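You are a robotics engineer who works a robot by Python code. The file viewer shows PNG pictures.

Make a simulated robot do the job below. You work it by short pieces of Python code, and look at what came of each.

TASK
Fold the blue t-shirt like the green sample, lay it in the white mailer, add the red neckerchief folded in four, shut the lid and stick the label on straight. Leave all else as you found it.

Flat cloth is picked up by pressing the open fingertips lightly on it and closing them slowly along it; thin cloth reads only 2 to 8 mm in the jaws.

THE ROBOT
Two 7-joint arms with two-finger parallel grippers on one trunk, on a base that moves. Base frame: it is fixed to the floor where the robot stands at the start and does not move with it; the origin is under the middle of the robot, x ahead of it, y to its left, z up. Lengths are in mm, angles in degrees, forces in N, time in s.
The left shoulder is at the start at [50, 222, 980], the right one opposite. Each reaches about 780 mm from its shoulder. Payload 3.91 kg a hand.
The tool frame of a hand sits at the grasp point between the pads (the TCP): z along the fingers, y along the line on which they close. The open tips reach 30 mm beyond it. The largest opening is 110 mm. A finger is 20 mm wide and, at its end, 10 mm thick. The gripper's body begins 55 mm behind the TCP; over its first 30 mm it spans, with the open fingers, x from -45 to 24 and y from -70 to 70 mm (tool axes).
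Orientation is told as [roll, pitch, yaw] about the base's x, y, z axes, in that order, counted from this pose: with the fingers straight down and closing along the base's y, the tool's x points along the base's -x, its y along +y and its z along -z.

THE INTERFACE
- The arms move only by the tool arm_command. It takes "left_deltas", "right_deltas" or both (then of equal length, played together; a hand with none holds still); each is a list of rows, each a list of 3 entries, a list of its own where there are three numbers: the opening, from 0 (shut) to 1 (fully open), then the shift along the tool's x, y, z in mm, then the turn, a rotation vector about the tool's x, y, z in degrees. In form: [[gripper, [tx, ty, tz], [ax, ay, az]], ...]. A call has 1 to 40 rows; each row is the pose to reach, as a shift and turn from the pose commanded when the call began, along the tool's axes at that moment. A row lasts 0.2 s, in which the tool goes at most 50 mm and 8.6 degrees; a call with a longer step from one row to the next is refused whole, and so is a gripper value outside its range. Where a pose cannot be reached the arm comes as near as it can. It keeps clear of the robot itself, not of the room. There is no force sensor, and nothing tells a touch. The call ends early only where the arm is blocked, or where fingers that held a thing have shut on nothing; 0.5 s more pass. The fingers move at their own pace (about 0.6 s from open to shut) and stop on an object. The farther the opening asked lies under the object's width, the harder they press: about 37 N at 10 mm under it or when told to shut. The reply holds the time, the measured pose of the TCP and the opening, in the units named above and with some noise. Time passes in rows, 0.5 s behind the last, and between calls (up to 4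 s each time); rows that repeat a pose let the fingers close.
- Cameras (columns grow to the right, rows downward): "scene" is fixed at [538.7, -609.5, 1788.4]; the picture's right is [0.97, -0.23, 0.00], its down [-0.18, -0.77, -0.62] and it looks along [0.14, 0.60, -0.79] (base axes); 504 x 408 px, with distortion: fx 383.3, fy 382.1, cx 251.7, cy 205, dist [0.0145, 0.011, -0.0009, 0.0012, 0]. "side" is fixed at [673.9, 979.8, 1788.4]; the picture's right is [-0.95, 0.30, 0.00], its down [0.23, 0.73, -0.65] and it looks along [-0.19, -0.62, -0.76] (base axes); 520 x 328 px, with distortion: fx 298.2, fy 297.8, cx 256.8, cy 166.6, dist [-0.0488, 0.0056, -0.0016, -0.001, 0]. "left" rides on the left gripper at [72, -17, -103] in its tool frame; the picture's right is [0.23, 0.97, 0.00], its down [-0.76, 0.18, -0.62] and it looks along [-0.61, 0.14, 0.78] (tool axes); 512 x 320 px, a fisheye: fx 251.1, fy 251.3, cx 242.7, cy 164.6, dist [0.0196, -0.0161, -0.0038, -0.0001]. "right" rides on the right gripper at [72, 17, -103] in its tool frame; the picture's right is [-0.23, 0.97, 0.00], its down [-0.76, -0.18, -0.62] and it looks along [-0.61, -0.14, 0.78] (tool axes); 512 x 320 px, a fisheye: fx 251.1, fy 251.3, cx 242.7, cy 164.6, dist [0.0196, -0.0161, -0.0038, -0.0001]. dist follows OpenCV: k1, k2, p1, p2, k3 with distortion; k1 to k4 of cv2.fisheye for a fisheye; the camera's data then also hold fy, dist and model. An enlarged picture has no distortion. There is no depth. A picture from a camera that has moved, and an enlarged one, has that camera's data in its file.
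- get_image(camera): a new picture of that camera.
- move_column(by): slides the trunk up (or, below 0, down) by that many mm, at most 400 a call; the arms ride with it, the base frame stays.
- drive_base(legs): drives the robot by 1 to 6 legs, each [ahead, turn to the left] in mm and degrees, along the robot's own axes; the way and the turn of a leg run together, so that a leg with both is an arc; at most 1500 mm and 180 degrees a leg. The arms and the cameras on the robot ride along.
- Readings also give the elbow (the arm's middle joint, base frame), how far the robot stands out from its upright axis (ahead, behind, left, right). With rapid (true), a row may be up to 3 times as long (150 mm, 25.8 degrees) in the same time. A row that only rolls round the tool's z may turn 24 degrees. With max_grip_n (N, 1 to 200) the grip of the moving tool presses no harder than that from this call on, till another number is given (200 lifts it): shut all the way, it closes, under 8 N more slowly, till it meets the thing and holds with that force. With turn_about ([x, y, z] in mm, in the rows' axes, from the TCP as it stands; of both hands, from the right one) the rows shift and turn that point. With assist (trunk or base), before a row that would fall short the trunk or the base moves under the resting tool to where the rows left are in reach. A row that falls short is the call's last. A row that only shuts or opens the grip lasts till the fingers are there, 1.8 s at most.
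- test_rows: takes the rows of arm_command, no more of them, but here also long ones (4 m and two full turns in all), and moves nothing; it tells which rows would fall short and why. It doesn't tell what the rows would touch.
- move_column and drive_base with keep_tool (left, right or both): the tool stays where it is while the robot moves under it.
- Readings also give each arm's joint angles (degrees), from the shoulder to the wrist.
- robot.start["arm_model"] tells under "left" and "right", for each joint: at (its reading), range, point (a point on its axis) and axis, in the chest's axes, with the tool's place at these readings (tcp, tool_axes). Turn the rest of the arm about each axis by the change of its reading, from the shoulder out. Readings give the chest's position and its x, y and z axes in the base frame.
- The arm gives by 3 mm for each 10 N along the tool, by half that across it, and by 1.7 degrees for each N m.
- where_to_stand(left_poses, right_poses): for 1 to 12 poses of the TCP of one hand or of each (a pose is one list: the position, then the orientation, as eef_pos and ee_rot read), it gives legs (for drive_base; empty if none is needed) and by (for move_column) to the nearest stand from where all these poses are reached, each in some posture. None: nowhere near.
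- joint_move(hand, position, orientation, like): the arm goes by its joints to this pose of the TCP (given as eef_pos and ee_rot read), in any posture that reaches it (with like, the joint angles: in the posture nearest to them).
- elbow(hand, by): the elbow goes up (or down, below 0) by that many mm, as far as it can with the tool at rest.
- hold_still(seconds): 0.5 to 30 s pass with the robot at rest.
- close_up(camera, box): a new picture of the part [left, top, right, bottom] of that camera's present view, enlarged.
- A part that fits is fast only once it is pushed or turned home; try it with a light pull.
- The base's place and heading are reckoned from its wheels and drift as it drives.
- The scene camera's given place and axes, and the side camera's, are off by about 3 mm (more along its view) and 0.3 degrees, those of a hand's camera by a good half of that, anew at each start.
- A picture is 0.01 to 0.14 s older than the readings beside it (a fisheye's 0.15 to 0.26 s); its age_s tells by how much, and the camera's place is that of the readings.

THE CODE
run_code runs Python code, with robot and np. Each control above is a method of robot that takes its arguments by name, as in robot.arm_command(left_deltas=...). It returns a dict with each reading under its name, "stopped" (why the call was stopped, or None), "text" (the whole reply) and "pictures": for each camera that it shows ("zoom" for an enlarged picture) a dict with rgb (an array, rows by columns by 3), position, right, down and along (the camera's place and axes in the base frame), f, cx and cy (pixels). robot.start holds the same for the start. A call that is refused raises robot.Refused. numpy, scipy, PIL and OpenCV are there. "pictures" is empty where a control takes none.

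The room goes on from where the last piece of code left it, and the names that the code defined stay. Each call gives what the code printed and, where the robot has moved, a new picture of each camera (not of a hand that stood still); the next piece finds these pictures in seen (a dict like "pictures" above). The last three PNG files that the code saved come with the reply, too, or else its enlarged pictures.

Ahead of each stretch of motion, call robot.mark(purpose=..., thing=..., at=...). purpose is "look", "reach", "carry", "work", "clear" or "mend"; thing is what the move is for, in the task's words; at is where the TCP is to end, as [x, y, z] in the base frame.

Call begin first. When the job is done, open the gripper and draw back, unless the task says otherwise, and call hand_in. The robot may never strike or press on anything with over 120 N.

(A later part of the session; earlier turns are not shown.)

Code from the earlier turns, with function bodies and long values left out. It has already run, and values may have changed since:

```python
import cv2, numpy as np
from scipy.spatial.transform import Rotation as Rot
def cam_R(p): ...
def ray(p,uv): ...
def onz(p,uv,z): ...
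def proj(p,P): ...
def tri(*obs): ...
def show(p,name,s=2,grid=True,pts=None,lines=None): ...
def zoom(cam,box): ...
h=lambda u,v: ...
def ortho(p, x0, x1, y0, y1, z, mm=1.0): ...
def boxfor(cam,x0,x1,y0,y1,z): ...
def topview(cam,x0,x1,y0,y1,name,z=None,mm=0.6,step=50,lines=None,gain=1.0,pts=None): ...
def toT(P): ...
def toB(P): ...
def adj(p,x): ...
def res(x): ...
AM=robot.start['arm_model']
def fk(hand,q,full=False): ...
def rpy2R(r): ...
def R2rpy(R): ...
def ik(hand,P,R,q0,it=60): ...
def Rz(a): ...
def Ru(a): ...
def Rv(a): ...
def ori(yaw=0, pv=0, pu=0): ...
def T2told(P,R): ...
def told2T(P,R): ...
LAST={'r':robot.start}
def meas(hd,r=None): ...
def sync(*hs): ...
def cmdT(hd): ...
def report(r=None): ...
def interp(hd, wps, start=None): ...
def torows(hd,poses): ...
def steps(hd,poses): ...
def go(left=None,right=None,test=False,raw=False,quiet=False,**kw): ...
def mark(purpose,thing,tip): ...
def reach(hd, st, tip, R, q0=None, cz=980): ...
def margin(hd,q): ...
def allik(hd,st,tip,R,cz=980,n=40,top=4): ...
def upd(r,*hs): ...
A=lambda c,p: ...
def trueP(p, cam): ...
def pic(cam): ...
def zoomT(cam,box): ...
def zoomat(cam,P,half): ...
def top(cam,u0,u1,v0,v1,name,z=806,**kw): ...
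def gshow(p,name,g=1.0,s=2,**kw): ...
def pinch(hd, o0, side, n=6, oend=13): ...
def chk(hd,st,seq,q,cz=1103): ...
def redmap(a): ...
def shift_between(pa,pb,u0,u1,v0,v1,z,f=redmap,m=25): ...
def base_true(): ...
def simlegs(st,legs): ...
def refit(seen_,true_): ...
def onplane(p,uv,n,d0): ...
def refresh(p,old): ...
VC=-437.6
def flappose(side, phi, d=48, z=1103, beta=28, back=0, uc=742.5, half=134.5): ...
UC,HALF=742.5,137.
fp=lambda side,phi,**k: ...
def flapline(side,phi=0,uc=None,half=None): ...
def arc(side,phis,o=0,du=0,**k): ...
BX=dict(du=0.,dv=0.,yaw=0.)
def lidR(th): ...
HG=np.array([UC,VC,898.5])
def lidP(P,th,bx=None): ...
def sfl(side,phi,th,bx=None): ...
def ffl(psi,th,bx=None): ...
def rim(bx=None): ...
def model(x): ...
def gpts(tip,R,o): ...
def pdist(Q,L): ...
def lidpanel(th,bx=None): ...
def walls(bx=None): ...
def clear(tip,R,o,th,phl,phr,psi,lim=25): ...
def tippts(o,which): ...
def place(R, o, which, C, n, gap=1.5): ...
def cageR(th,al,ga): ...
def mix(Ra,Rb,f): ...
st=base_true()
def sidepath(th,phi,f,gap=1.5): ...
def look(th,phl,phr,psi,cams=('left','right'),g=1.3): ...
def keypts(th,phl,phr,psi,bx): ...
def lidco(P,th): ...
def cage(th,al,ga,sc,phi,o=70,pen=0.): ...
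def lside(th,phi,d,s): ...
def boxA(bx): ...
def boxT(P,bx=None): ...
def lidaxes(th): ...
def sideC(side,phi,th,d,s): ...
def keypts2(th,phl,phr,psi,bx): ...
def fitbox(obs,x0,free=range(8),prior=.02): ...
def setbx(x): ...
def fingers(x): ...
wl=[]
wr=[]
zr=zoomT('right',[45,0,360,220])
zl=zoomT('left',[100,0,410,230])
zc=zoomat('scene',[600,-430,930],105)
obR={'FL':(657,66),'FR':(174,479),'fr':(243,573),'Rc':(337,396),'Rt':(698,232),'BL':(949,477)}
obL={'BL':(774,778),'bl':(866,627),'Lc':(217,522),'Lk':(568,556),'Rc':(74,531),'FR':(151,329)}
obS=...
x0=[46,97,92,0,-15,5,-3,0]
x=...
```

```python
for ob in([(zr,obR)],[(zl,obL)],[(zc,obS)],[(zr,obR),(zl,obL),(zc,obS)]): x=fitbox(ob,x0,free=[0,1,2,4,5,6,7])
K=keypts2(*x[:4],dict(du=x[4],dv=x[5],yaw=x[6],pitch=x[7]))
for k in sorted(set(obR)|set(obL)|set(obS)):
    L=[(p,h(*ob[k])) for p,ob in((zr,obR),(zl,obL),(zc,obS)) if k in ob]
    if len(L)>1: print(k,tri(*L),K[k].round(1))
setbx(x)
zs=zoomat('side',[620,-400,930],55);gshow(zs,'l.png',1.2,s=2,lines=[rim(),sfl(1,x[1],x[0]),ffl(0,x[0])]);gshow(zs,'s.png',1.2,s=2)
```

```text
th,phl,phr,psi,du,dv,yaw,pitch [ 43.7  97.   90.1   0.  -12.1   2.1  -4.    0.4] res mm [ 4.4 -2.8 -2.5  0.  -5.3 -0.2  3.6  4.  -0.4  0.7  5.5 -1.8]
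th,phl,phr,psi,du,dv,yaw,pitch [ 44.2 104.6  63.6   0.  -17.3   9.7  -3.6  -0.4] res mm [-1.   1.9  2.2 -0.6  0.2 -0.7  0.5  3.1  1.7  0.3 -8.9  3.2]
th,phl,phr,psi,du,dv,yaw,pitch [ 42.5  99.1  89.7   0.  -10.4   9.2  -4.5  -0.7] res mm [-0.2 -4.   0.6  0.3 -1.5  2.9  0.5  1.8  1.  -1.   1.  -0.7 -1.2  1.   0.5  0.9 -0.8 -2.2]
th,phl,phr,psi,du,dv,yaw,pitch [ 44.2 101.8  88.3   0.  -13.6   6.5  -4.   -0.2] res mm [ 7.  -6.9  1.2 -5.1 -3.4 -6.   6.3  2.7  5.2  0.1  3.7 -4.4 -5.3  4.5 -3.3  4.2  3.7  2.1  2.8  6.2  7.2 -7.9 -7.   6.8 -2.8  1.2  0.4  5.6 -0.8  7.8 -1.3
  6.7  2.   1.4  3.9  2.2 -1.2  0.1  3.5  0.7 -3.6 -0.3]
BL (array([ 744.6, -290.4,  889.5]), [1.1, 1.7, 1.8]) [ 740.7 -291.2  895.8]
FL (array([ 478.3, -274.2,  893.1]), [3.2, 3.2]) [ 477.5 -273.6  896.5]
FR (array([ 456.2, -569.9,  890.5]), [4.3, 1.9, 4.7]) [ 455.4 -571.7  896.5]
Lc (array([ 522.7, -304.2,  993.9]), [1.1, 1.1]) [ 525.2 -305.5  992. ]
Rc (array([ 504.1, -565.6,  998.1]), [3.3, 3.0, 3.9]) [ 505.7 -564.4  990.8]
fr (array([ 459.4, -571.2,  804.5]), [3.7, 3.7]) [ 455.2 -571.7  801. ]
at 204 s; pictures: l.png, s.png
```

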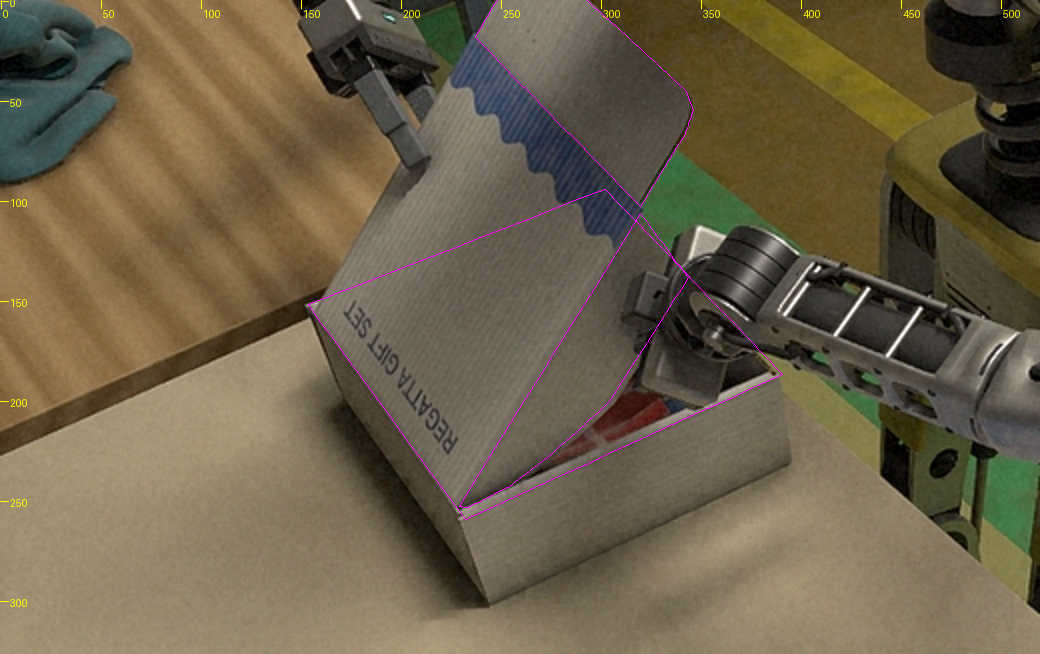

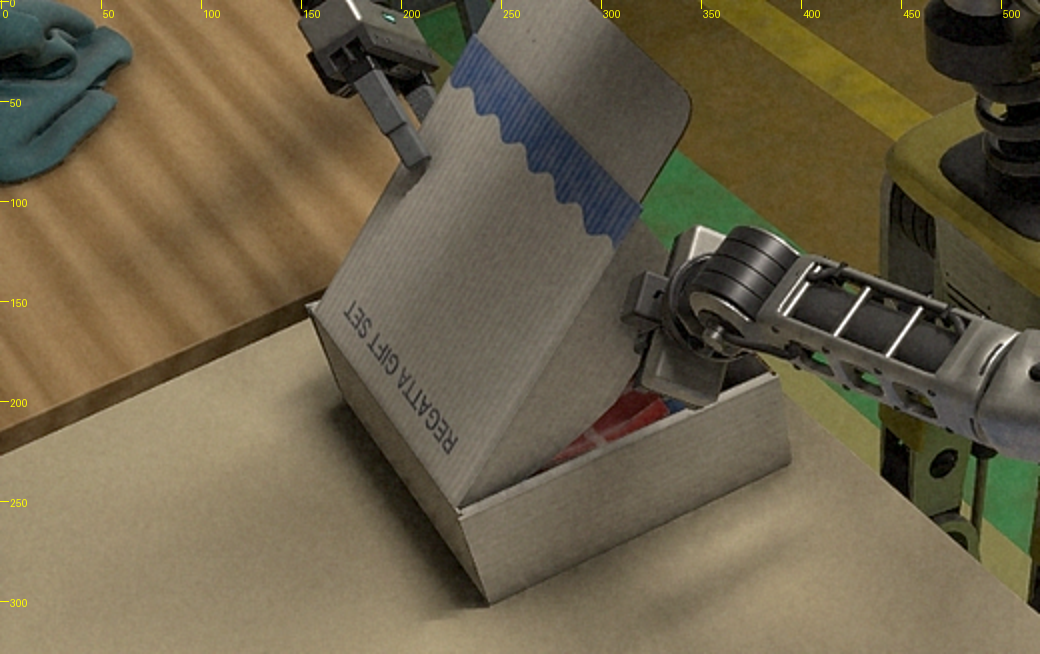

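```python
P,R=meas('right');nx=R[:,0]
pts=[(558,632),(540,633),(522,645),(506,694),(479,705),(403,843),(829,573),(850,568),(868,574),(897,616),(920,617),(950,675),(1017,755)]
Q=onplane(zr,[h(*p) for p in pts],nx,(P+10*nx)@nx)
print(((Q-P)@R-[0,0,30]).round(1).tolist())
def faxes(th,psi):
    s,d,v=lidaxes(th);p=np.radians(psi);e=np.cos(p)*s+np.sin(p)*d;n=np.sin(p)*s-np.cos(p)*d
    return lidP([HG+[0,0,254.5]],th)[0],e,n,v
def fpose(th,psi,ec=57,w=19,sg=-1,off=0):
    O,e,n,v=faxes(th,psi);z=-v;xx=sg*e;return O+e*ec+v*(HALF-w)+n*off,np.c_[xx,np.cross(z,xx),z]
BX.update(du=-15.,dv=8.,yaw=-3.8,pitch=0)
q0=np.array(LAST['r']['left_joint angles']);print(AM['left']['range'])
for sg in(-1,1):
    Rl0=cmdT('left')[1];t0=cmdT('left')[0]+30*Rl0[:,2];t1,R1=fpose(44,0,w=-25,sg=sg)
    print(sg,np.degrees(Rot.from_matrix(R1@Rl0.T).magnitude()))
    seq=[(t0+(t1-t0)*f,mix(Rl0,R1,f)) for f in(.33,.66,1)]+[fpose(th,ps,sg=sg) for th,ps in[(44,0),(42,25),(38,50),(34,75),(28,100),(15.5,100)]]
    chk('left',st,seq,q0,1236)
```

```text
[[10.0, -35.0, -6.3], [10.0, -40.4, -4.6], [10.0, -44.3, -9.3], [10.0, -42.2, -31.9], [10.0, -48.1, -34.3], [10.0, -49.2, -73.3], [10.0, 35.6, -5.8], [10.0, 40.7, -5.5], [10.0, 43.8, -10.7], [10.0, 44.5, -32.0], [10.0, 48.4, -34.1], [10.0, 47.0, -54.6], [10.0, 48.8, -75.7]]
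[[-66.0, 170.0], [-23.0, 147.0], [-147.0, 147.0], [2.0, 144.0], [-164.0, 164.0], [-115.0, 115.0], [-172.0, 172.0]]
-1 99.59053850155463
left [ 551.2 -282.8 1013.7] [ 58.  59. -83. 132.  81. -25.  -7.] 0.0 [ 433.  181. 1147.]
left [ 533.1 -272.4 1063.6] [ 44.  65. -70. 134. 120. -19. -78.] 0.2 [ 390.  201. 1139.]
left [ 514.4 -261.8 1114.9] [  21.   60.  -41.  131.  139.  -37. -125.] 0.2 [ 359.  190. 1091.]
left [ 511.5 -305.7 1114.9] [  32.   54.  -54.  132.  131.  -29. -117.] 0.1 [ 395.  169. 1081.]
left [ 491.9 -304.4 1085.5] [  19.   51.  -47.  132.  124.  -32. -146.] 0.1 [ 362.  163. 1053.]
left [ 479.3 -303.5 1043.3] [  -8.   27.  -20.  129.  102.  -60. -170.] 0.3 [262.  70. 967.]
left [ 481.6 -303.7 1003.4] [ -16.    4.   -7.  123.   90.  -84. -170.] 120.2 [218. -38. 945.]
left [ 493.2 -304.4  963.8] [ -15.    4.   -7.  114.   90.  -84. -170.] 253.4 [223. -40. 944.]
left [ 484.9 -303.9  909.8] [ -17.    3.   -6.  105.   90.  -85. -170.] 335.0 [213. -44. 945.]
1 95.27194854589727
left [ 551.2 -282.8 1013.7] [ 58.  53. -76. 120. 113. -42.  23.] 0.0 [ 453.  163. 1136.]
left [ 533.1 -272.4 1063.6] [ 50.  59. -69. 123. 135. -40.  31.] 0.0 [ 421.  183. 1132.]
left [ 514.4 -261.8 1114.9] [ 36.  65. -59. 131. 154. -32.  42.] 0.0 [ 377.  203. 1130.]
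left [ 511.5 -305.7 1114.9] [ 45.  58. -69. 132. 148. -23.  47.] 0.0 [ 414.  180. 1118.]
left [ 491.9 -304.4 1085.5] [ 34.  57. -65. 132. 142. -24.  18.] 0.0 [ 391.  180. 1095.]
left [ 479.3 -303.5 1043.3] [ 21.  54. -59. 129. 137. -28. -15.] 0.2 [ 361.  172. 1065.]
left [ 481.6 -303.7 1003.4] [ 11.  49. -52. 122. 132. -35. -46.] 0.1 [ 337.  155. 1035.]
left [ 493.2 -304.4  963.8] [  5.  42. -46. 113. 128. -43. -80.] 0.1 [ 319.  129. 1007.]
left [ 484.9 -303.9  909.8] [  -0.   36.  -43.  103.  127.  -50. -101.] 0.0 [298. 107. 988.]
at 204 s; pictures: none, as the robot has not moved
```

```python
Rl0=cmdT('left')[1];t1,R1=fpose(44,0,w=-28,sg=1)
wl=[(2,[566,-266,975],mix(Rl0,R1,.14),0),(5,[535,-245,1055],mix(Rl0,R1,.58),20),(5,t1,R1,36)]
for P,R,o in interp('left',wl):
    t=P+30*R[:,2];print(t.round(),round(o),clear(t,R,o,44,88,89,0,25))
print(steps('left',interp('left',wl)))
mark('reach','front flap of the lid',t1)
go(left=wl)
look(44,87,88,0,cams=('left',),g=1.0)
```

```text
[ 568. -277.  968.] 0 {'f+:L': 7.3, 'f-:L': 2.1}
[ 566. -266.  975.] 0 {'f+:L': 19.0, 'f-:L': 13.9}
[ 562. -259.  986.] 4 {'f-:L': 20.3}
[ 556. -254. 1002.] 8 {}
[ 548. -249. 1021.] 12 {}
[ 541. -246. 1039.] 16 {}
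[ 535. -245. 1055.] 20 {}
[ 530. -245. 1068.] 23 {}
[ 526. -247. 1081.] 26 {}
[ 522. -249. 1093.] 30 {}
[ 518. -253. 1104.] 33 {}
[ 515. -259. 1115.] 36 {}
(np.float64(18.8), np.float64(8.4))
left T [ 516.5 -228.2 1115.3] tip [ 514.4 -258.1 1115.4] err [-0.1  0.7  0.4] 0.2 w 36.3 q [ 37.  67. -59. 131. 157. -33.  40.] elb [ 402.  208. 1135.]
right T [ 590.6 -577.1 1004.7] tip [ 591.1 -554.1  985.5] err [ 0.4 -0.6  1.9] 0.2 w 69.8 q [ 79.  81. -98. 101. 138. -62.  32.] elb [ 368. -794. 1220.]
t 207.2 stopped None base [ 258.9 -277.1] -0.7 chest z 1235.3
at 207 s; pictures: scene, left, side, s.png, l.png
```

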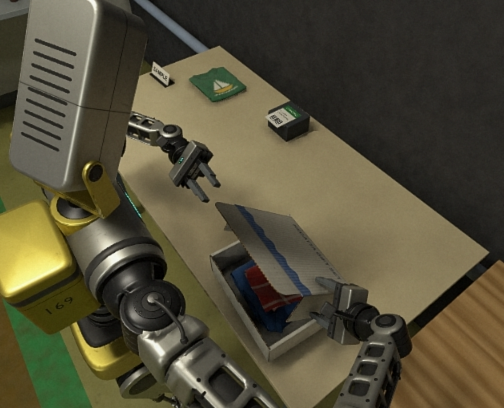

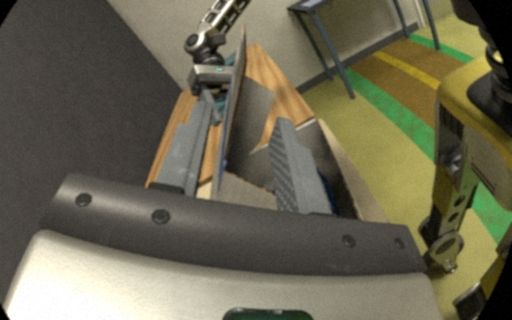

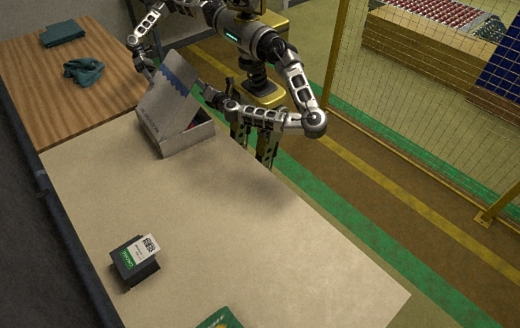

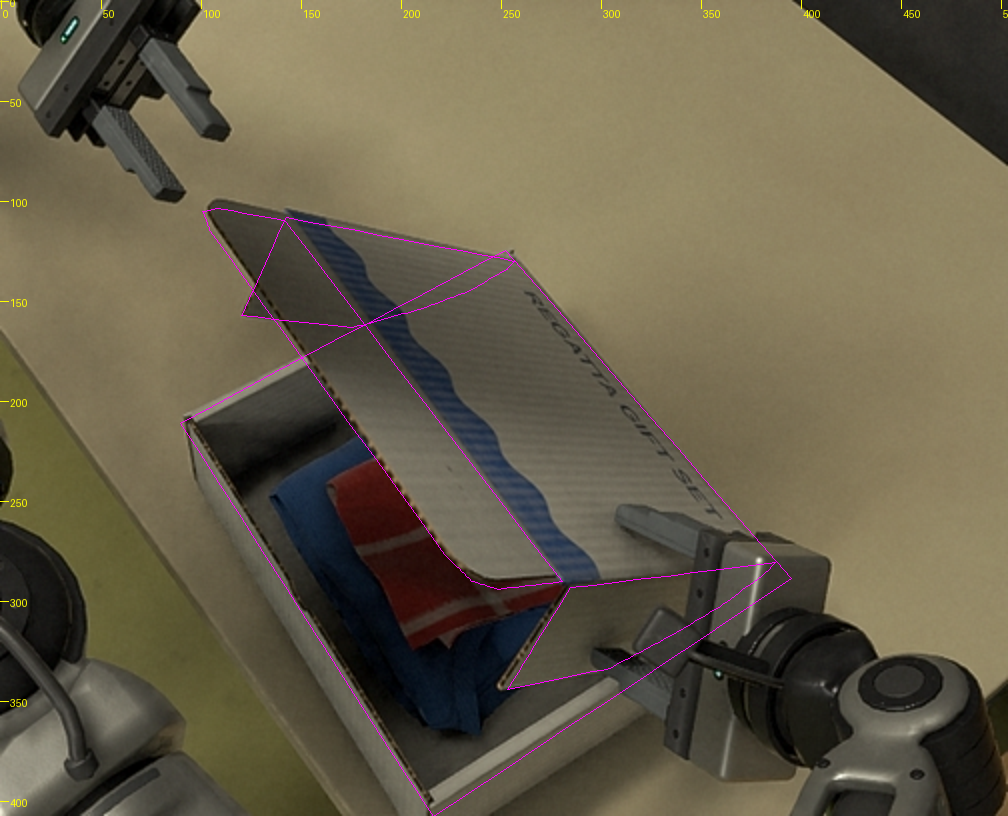

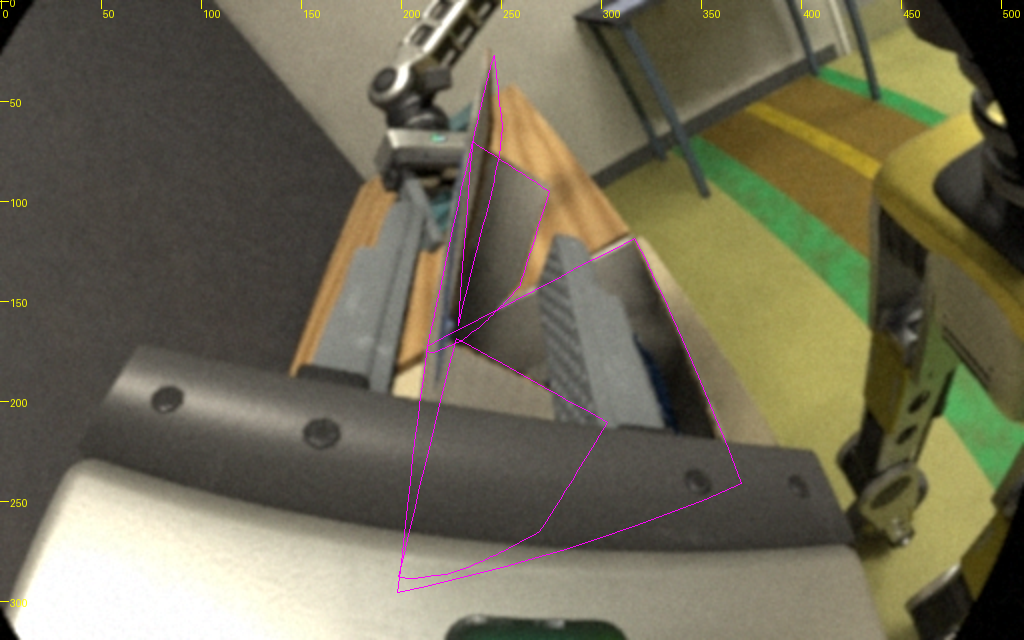

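```python
def fingl(hd):
    P,R=meas(hd);o=LAST['r'][hd+'_gripper_width'];L=[]
    for sg in(1,-1):
        L.append(P+np.array([[-10,sg*o/2,-10],[-10,sg*o/2,30],[10,sg*o/2,30],[10,sg*o/2,-10]])@R.T)
    return L
L=[rim(),sfl(1,87,44),sfl(-1,88,44),ffl(0,44)]+fingl('left')
zl=zoomT('left',[165,10,335,210]);gshow(zl,'l.png',1.0,s=2)
zc=zoomat('scene',[535,-290,1080],32);gshow(zc,'s.png',1.2,s=2,lines=fingl('left'))
zs=zoomat('side',[540,-320,1060],26);gshow(zs,'r.png',1.2,s=2,lines=fingl('left'))
```

```text
at 207 s; pictures: l.png, s.png, r.png
```

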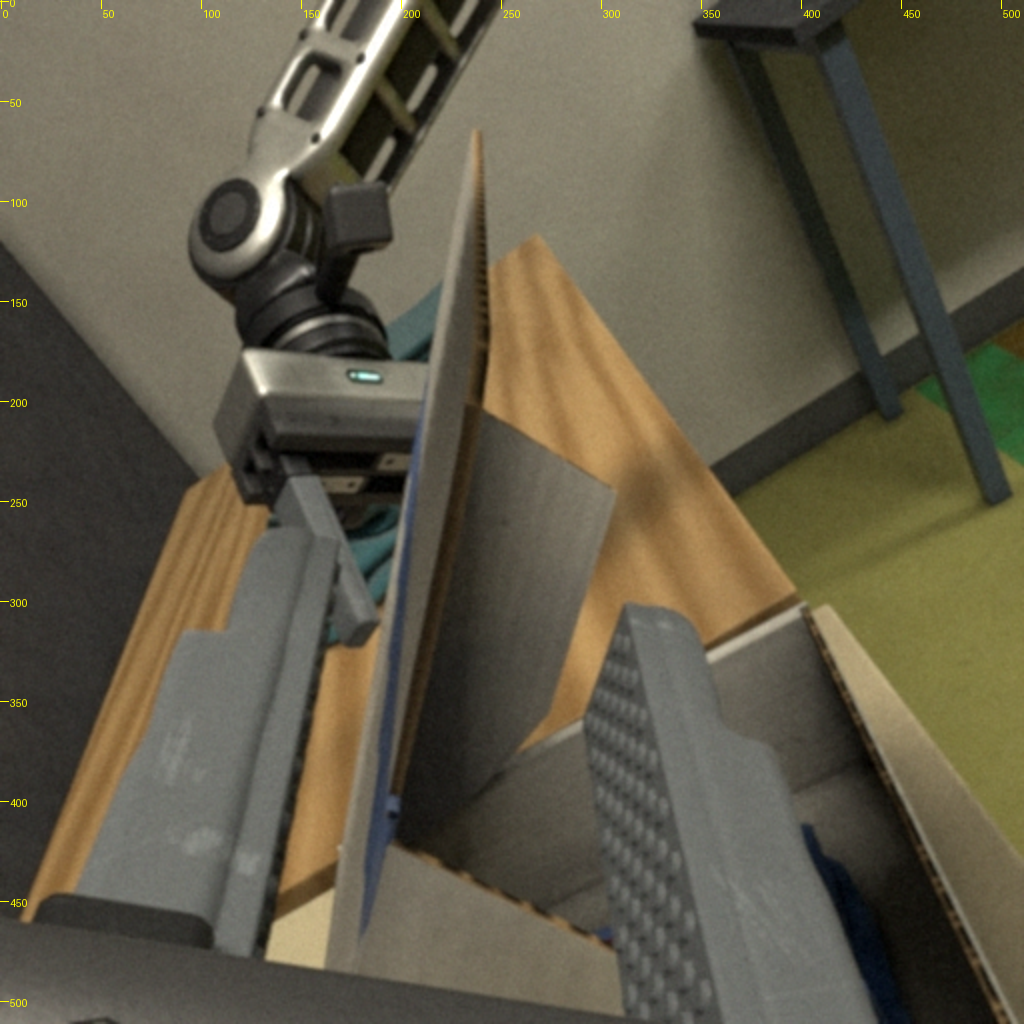

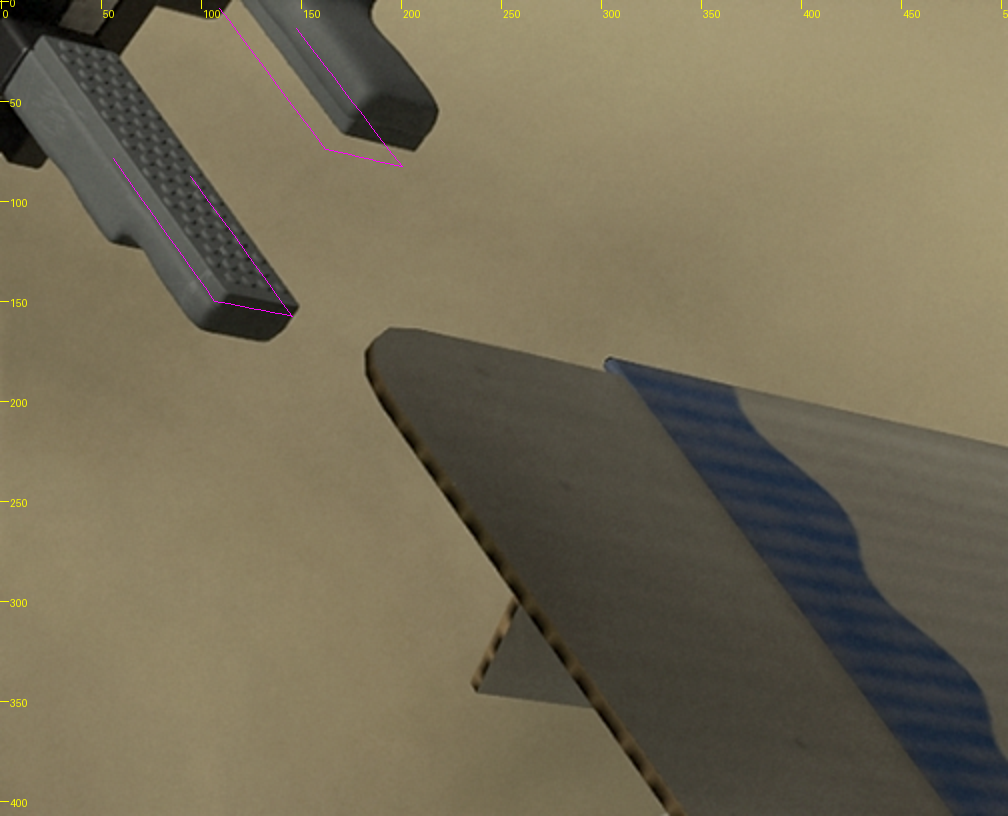

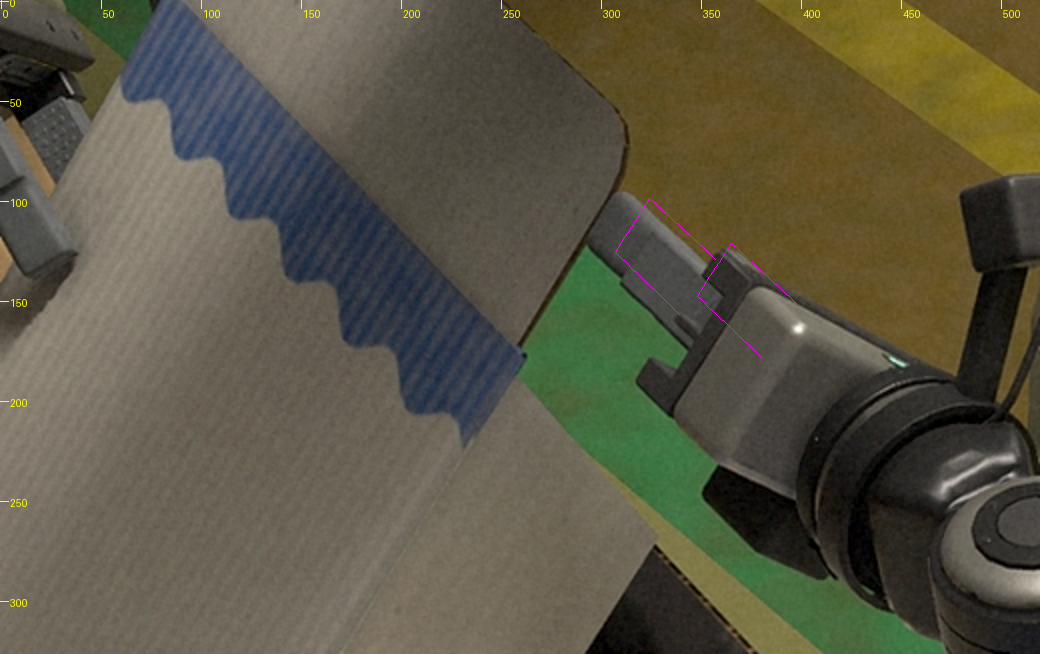

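```python
sh=np.array([11,-13])
hc=lambda u,v:h(u-sh[0],v-sh[1])
E,er=tri((zl,h(393,812)),(zc,hc(611,365)));print('crease end',E,er,tri((zl,h(393,812)),(zc,hc(611,365)),(zs,h(520,355))))
O,e,n,v=faxes(44,0);print('model',O+v*HALF,'diff e,n,v',[(E-O-v*HALF)@a for a in(e,n,v)])
# free edge of the front flap in its plane, from the scene picture
Q=onplane(zc,[hc(*p) for p in[(600,372),(420,329),(390,328),(369,347),(370,378),(440,480),(672,812)]],n,(E+n*0.5)@n)
print(np.c_[(Q-E)@e,(Q-E)@v].round(1).tolist())
# side flap's top edge
Lc,er=tri((zc,hc(473,690)),(zs,h(657,541)));print(Lc,er,[(Lc-E)@a for a in(e,-n,v)])
s_,d_,v_=lidaxes(44);nn=np.cross(Lc-E,s_);nn/=np.linalg.norm(nn)
Q=onplane(zl,[h(*p) for p in[(400,842),(500,888),(610,946)]],nn,E@nn)
print(np.c_[(Q-E)@e,(Q-E)@-n].round(1).tolist())
# plane of the flap seen edge-on
for p in[(477,131),(484,330),(472,405),(398,792)]:
    r_=ray(zl,h(*p));print(np.round(r_,3))
obL={'FR':(803,603),'Rc':(616,490),'Rk':(548,715),'Le':(393,812),'BR':(341,846)}
x=fitbox([(zl,obL)],[44,87,88,0,-15,8,-3.8,0],free=[0,2,4,5,6],prior=.2)
gshow(zl,'l.png',1.0,s=2,lines=L)
```

```text
crease end [ 554.7 -290.5 1077.1] [0.8, 0.8] (array([ 555.8, -291.2, 1076.6]), [0.3, 1.8, 1.7])
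model [ 553.6 -289.4 1075.3] diff e,n,v [np.float64(0.41326097838174747), np.float64(2.0665227059210345), np.float64(-0.9980748972898937)]
[[8.2, -4.9], [55.2, -2.2], [64.0, -3.7], [74.3, -10.7], [80.5, -19.9], [81.7, -45.8], [84.1, -124.3]]
[ 522.9 -284.1  989.3] [1.6, 1.6] [np.float64(-37.87520161408698), np.float64(85.49602358508832), np.float64(4.249088132682362)]
[[-7.3, 2.0], [-13.6, 23.5], [-23.1, 49.3]]
[[-0.  -1.  -0.1]]
[[ 0.1 -1.  -0.2]]
[[ 0.1 -1.  -0.3]]
[[ 0.3 -0.8 -0.5]]
th,phl,phr,psi,du,dv,yaw,pitch [ 44.3  87.   84.    0.  -15.3   5.1  -4.1   0. ] res mm [ 2.4  0.1 -1.4  2.5 -2.3 -0.6  0.8 -0.4  1.  -0.8]
at 207 s; pictures: l.png
```

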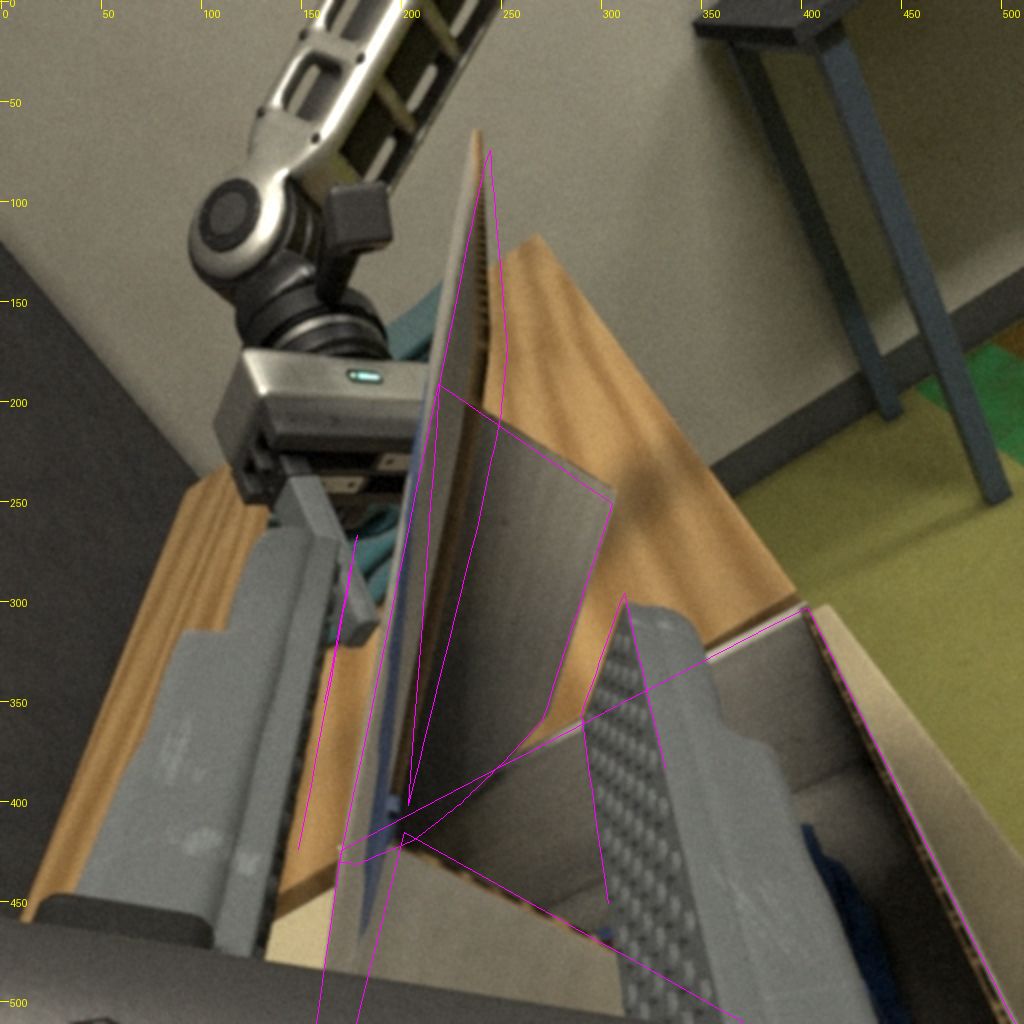

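```python
BX.update(du=-15.,dv=7.,yaw=-3.9,pitch=0)
EC=58;WI=21
t1,R1=fpose(44.5,0,ec=EC,w=WI,sg=1)
mark('reach','front flap of the lid',t1)
go(left=[(3,t1,R1,18),(1,t1,R1,0)])
look(44.5,87,88,0,cams=('left',),g=1.0)
zc=zoomat('scene',[535,-300,1080],32);gshow(zc,'r.png',1.2,s=2,lines=fingl('left'))
```

```text
left T [ 514.  -278.9 1118.6] tip [ 511.8 -308.8 1118.5] err [-0.8 -0.2  1.1] 0.4 w 1.8 q [ 42.  57. -65. 132. 142. -25.  55.] elb [ 441.  180. 1109.]
right T [ 590.8 -577.1 1004.7] tip [ 591.3 -554.   985.6] err [ 0.6 -0.6  1.9] 0.1 w 69.9 q [ 79.  81. -98. 101. 138. -62.  32.] elb [ 369. -793. 1220.]
t 208.6 stopped None base [ 258.9 -277.1] -0.7 chest z 1235.5
at 209 s; pictures: scene, left, side, s.png, l.png, r.png
```

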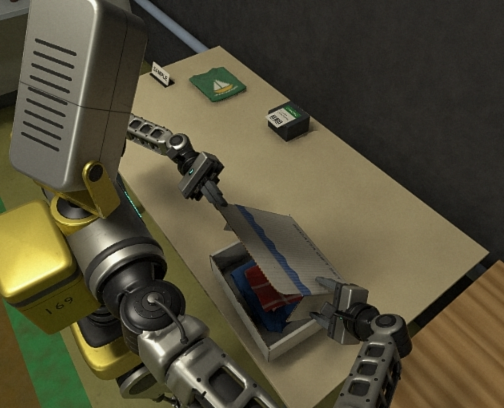

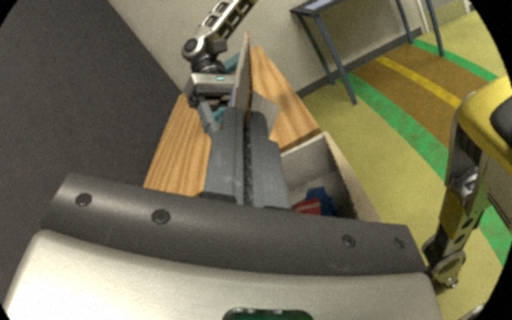

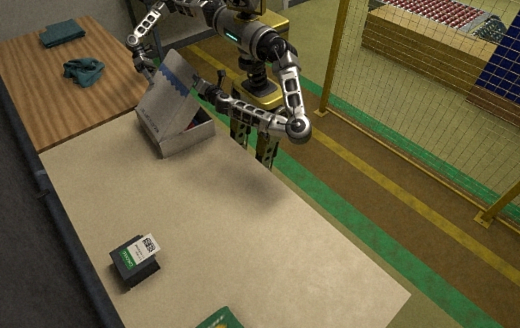

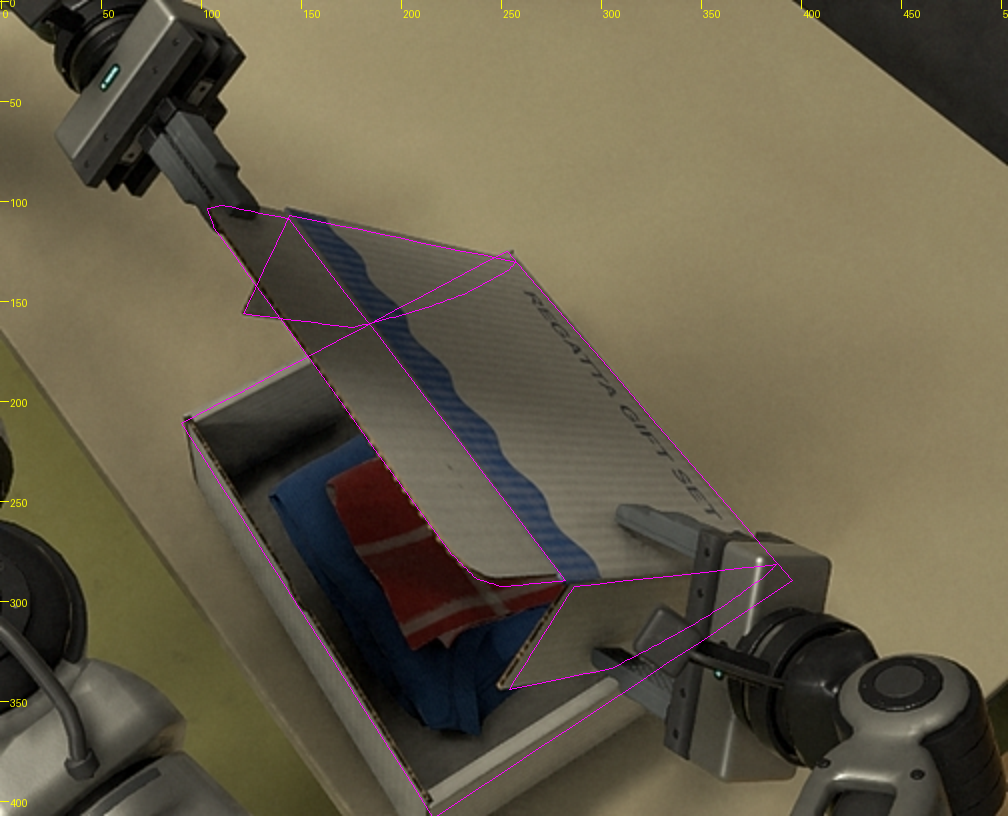

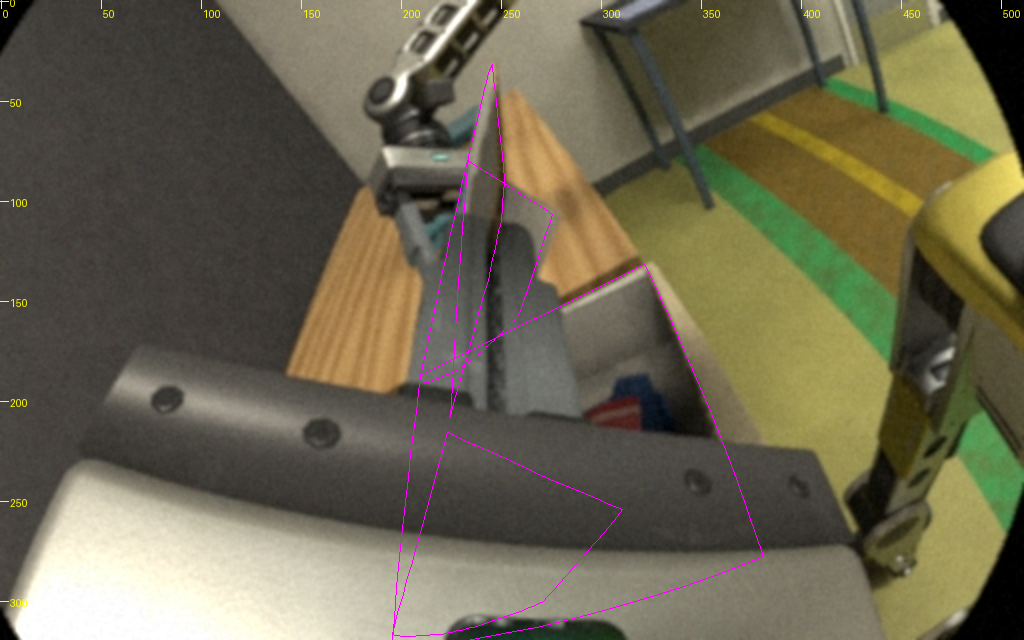

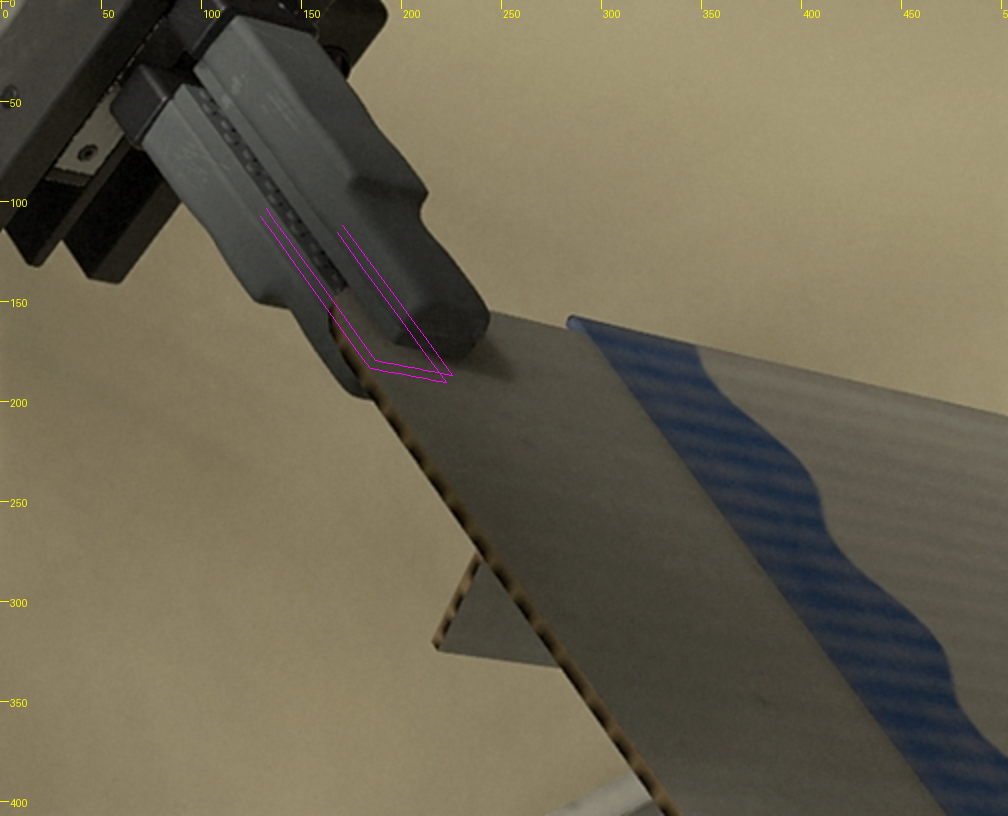

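```python
N=16;f=np.linspace(0,1,N+1)[1:]
g=np.cumsum(np.r_[.5,np.ones(N-2),.5]);g/=g[-1]
PS=101.5
ths=44.5-(44.5-25)*g;pss=PS*g
def rawl(ths,pss,o=0):
    out=[]
    for th,ps in zip(ths,pss):
        t,R=fpose(th,ps,ec=EC,w=WI,sg=1);out.append((t-30*R[:,2],R,o))
    return out
pl_=rawl(ths,pss)
Rv_=ori(-4,4,8);Rr0=cmdT('right')[1]
def topC(th,s,v): 
    return lidP([HG+[0,v,s]],th)[0],-lidaxes(th)[1]
def ontop(R,th,s,v,gap):
    C,n=topC(th,s,v);return place(R,0,'both',C,n,1.5+gap)
tr=ontop(Rv_,25,222,-15,6)
wr=[(3,[586,-588,1012],mix(Rr0,Rv_,.12),58),(5,[562,-560,1050],mix(Rr0,Rv_,.5),10),(8,tr,Rv_,0)]
pr_=interp('right',wr)
for (P,R,o),(P2,R2,o2),th,ps in zip(pl_,pr_,ths,pss):
    print(round(th),round(ps),(P+30*R[:,2]).round(),{k:v for k,v in clear(P+30*R[:,2],R,2,th,88,88,ps,20).items() if k[-1]!='F'},'|',(P2+30*R2[:,2]).round(),clear(P2+30*R2[:,2],R2,o2,th,88,88,ps,20))
go(left=pl_+rawl([21,18,15.5],[PS]*3),right=pr_,raw=True,test=True)
for th in(20,18,17,16,15.5,15):
    t,R=fpose(th,PS,ec=EC,w=WI,sg=1);O,e,n,v=faxes(th,PS);tipf=O+81.5*e;fw=boxT([[483,VC,896.5]])[0]
    print(th,'tip h',round(tipf[2]-896.5,1),'gap to wall',round((tipf-fw)@Rz(BX['yaw'])[:,0]-1.5,1),{k:v for k,v in clear(t,R,2,th,88,88,PS,20).items() if k[-1]!='F'},'cam z',gpts(t,R,2)['cam'][:,2].min().round())
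```

```text
44 3 [ 508. -308. 1112.] {} | [ 590. -570.  994.] {'f+:lid': 3.7, 'f+:R': 14.0, 'f-:R': 17.1}
43 10 [ 499. -308. 1102.] {} | [ 588. -583. 1003.] {'f+:lid': 11.5, 'f+:R': 13.1}
41 17 [ 491. -307. 1090.] {} | [ 586. -588. 1012.] {'f+:lid': 18.5, 'f+:R': 18.5}
40 24 [ 485. -307. 1078.] {} | [ 583. -586. 1021.] {}
39 30 [ 480. -306. 1066.] {} | [ 578. -582. 1031.] {}
37 37 [ 475. -306. 1053.] {} | [ 572. -576. 1041.] {}
36 44 [ 472. -306. 1040.] {} | [ 567. -568. 1047.] {}
35 51 [ 471. -306. 1028.] {} | [ 562. -560. 1050.] {}
33 58 [ 470. -306. 1015.] {} | [ 558. -551. 1050.] {}
32 64 [ 471. -306. 1003.] {} | [ 554. -540. 1048.] {}
31 71 [ 473. -306.  992.] {} | [ 549. -528. 1045.] {}
30 78 [ 476. -306.  981.] {'f+:L': 16.8} | [ 546. -513. 1041.] {}
28 85 [ 479. -306.  971.] {'f+:L': 11.1} | [ 542. -497. 1035.] {}
27 91 [ 484. -307.  962.] {'f+:L': 5.5} | [ 538. -480. 1027.] {}
26 98 [ 489. -307.  953.] {'f+:L': 2.6, 'f-:L': 15.6} | [ 535. -461. 1017.] {'f+:lid': 19.9, 'f-:lid': 17.8}
25 102 [ 491. -307.  950.] {'f+:L': 2.5, 'f-:L': 12.9} | [ 531. -441. 1005.] {'f+:lid': 8.8, 'f-:lid': 7.5}
{'left': (np.float64(17.4), np.float64(8.1)), 'right': (np.float64(24.9), np.float64(4.1))} 19
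every row is in reach
20 tip h 8.4 gap to wall 6.8 {'f+:L': 2.5, 'f+:wl': 19.9, 'f-:L': 12.9} cam z 832.0
18 tip h -0.3 gap to wall 6.7 {'f+:L': 2.5, 'f+:wf': 18.9, 'f+:wl': 12.1, 'f-:L': 12.9, 'f-:wf': 14.5, 'f-:wl': 14.0} cam z 824.0
17 tip h -4.7 gap to wall 6.8 {'f+:L': 2.5, 'f+:wf': 16.1, 'f+:wl': 8.5, 'f-:L': 12.9, 'f-:wf': 9.9, 'f-:wl': 10.0} cam z 820.0
16 tip h -9.1 gap to wall 7.0 {'f+:L': 2.5, 'f+:wf': 14.2, 'f+:wl': 5.6, 'f-:L': 12.9, 'f-:wf': 5.5, 'f-:wl': 6.4} cam z 816.0
15.5 tip h -11.3 gap to wall 7.1 {'f+:L': 2.5, 'f+:wf': 13.7, 'f+:wl': 4.8, 'f-:L': 12.9, 'f-:wf': 3.4, 'f-:wl': 5.2} cam z 814.0
15 tip h -13.5 gap to wall 7.2 {'f+:L': 2.5, 'f+:wf': 13.5, 'f+:wl': 4.7, 'f-:L': 12.9, 'f-:wf': 1.7, 'f-:wl': 4.6} cam z 812.0
at 209 s; pictures: scene, side
```

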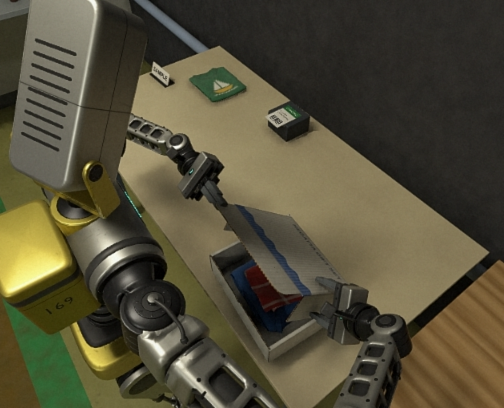

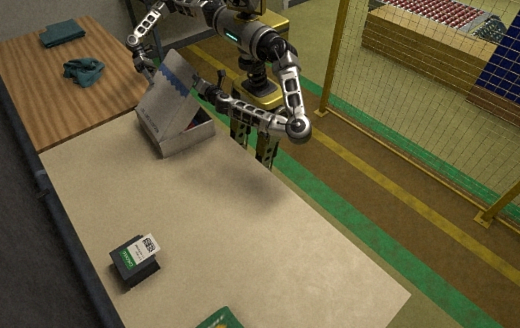

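```python
wr[-1]=(8,ontop(Rv_,25,222,-15,10),Rv_,0);pr_=interp('right',wr)
mark('work','front flap of the lid',pl_[-1][0])
go(left=pl_,right=pr_,raw=True)
look(25,88,88,PS,g=1.1)
```

```text
left T [ 493.4 -276.8  950.5] tip [ 491.3 -306.7  950.6] err [-0.1  0.4  0.8] 0.5 w 1.8 q [ -1.  36. -38. 110. 120. -50. -81.] elb [323. 107. 987.]
right T [ 530.4 -446.1 1038.8] tip [ 532.4 -442.  1009.2] err [-0.4 -0.7  0.9] 0.1 w 0.0 q [ 95.  57. -98. 137.  87. -77.  82.] elb [ 480. -743. 1249.]
t 212.3 stopped None base [ 258.9 -277.1] -0.7 chest z 1236.1
at 212 s; pictures: scene, right, left, side, s.png, l.png, r.png
```

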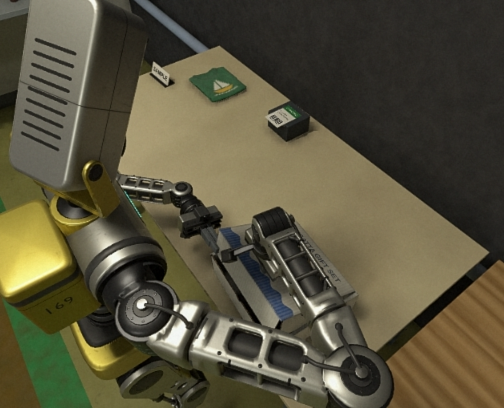

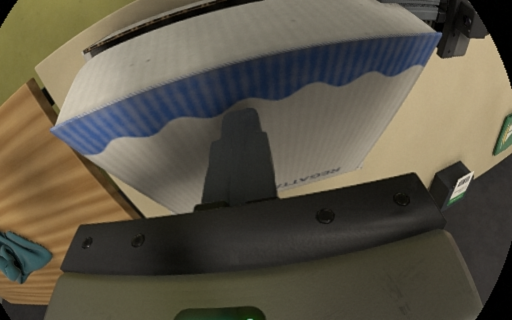

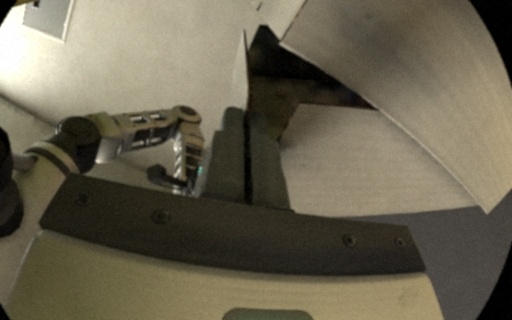

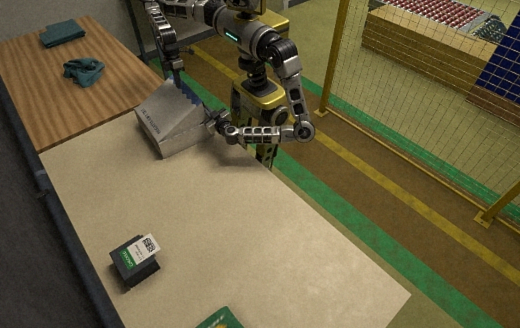

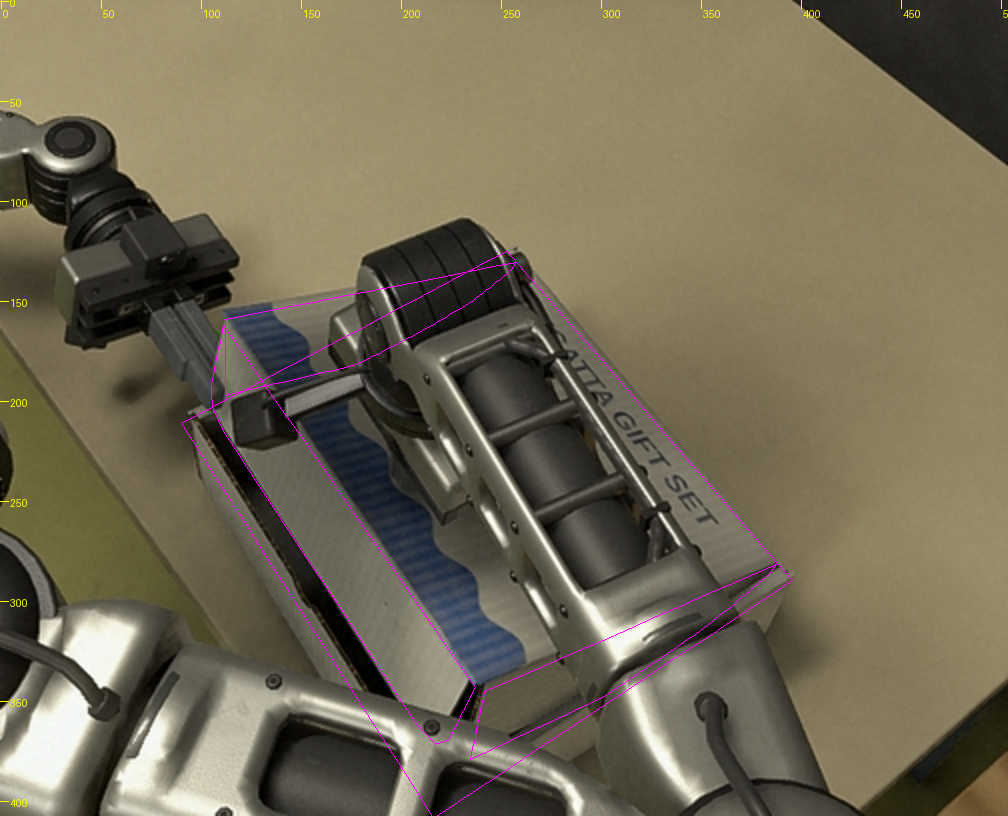

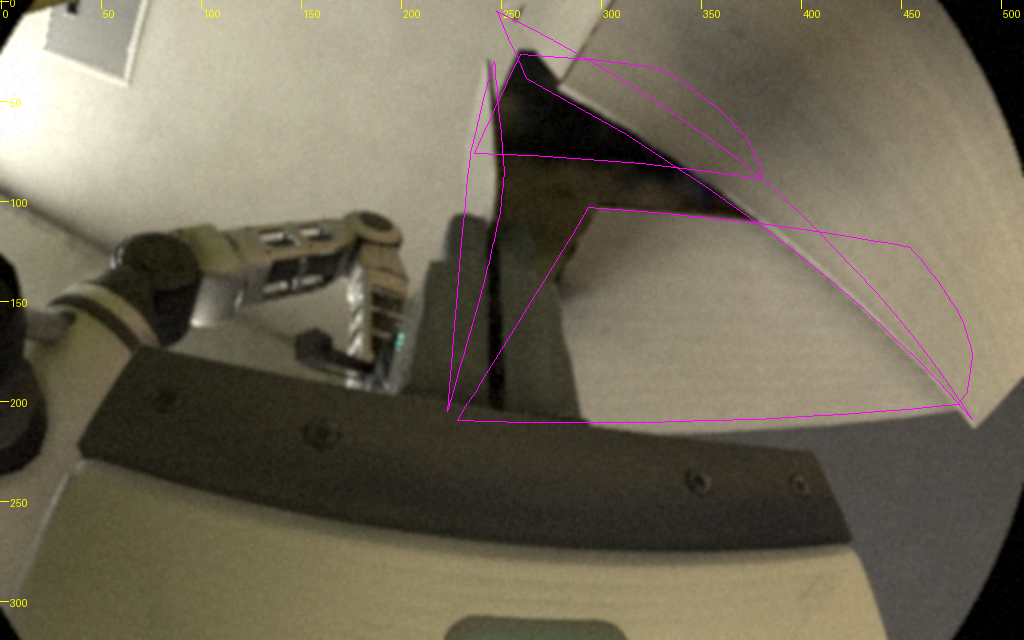

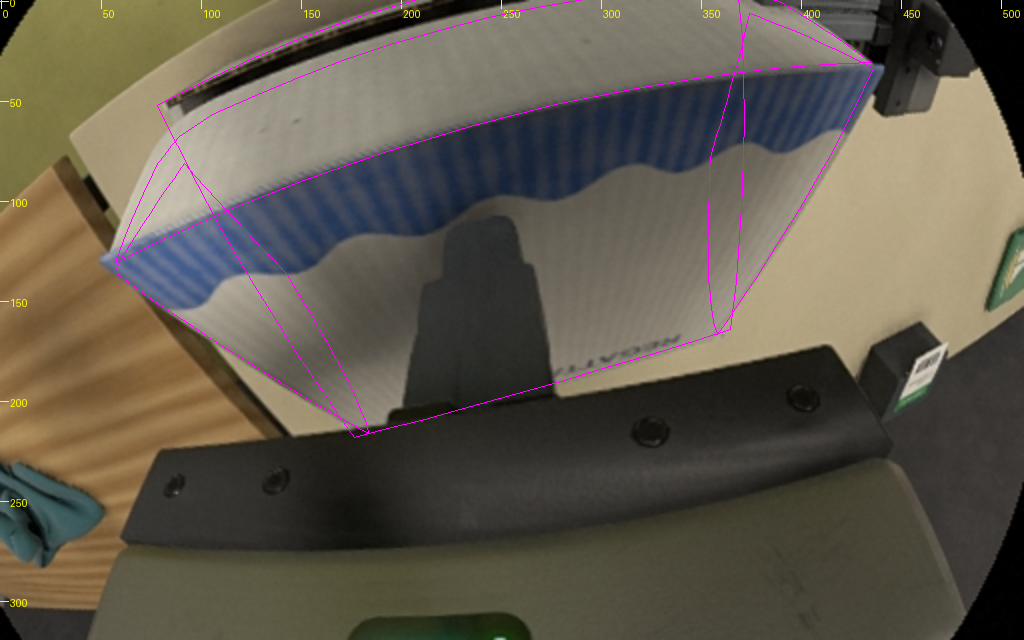

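```python
zl=zoomT('left',[215,0,335,120]);gshow(zl,'l.png',1.3,s=2)
zr=zoomT('right',[40,0,200,140]);gshow(zr,'r.png',1.3,s=2)
zc=zoomat('scene',[485,-330,920],34);gshow(zc,'s.png',1.4,s=2,lines=fingl('left'))
```

```text
at 212 s; pictures: l.png, r.png, s.png
```

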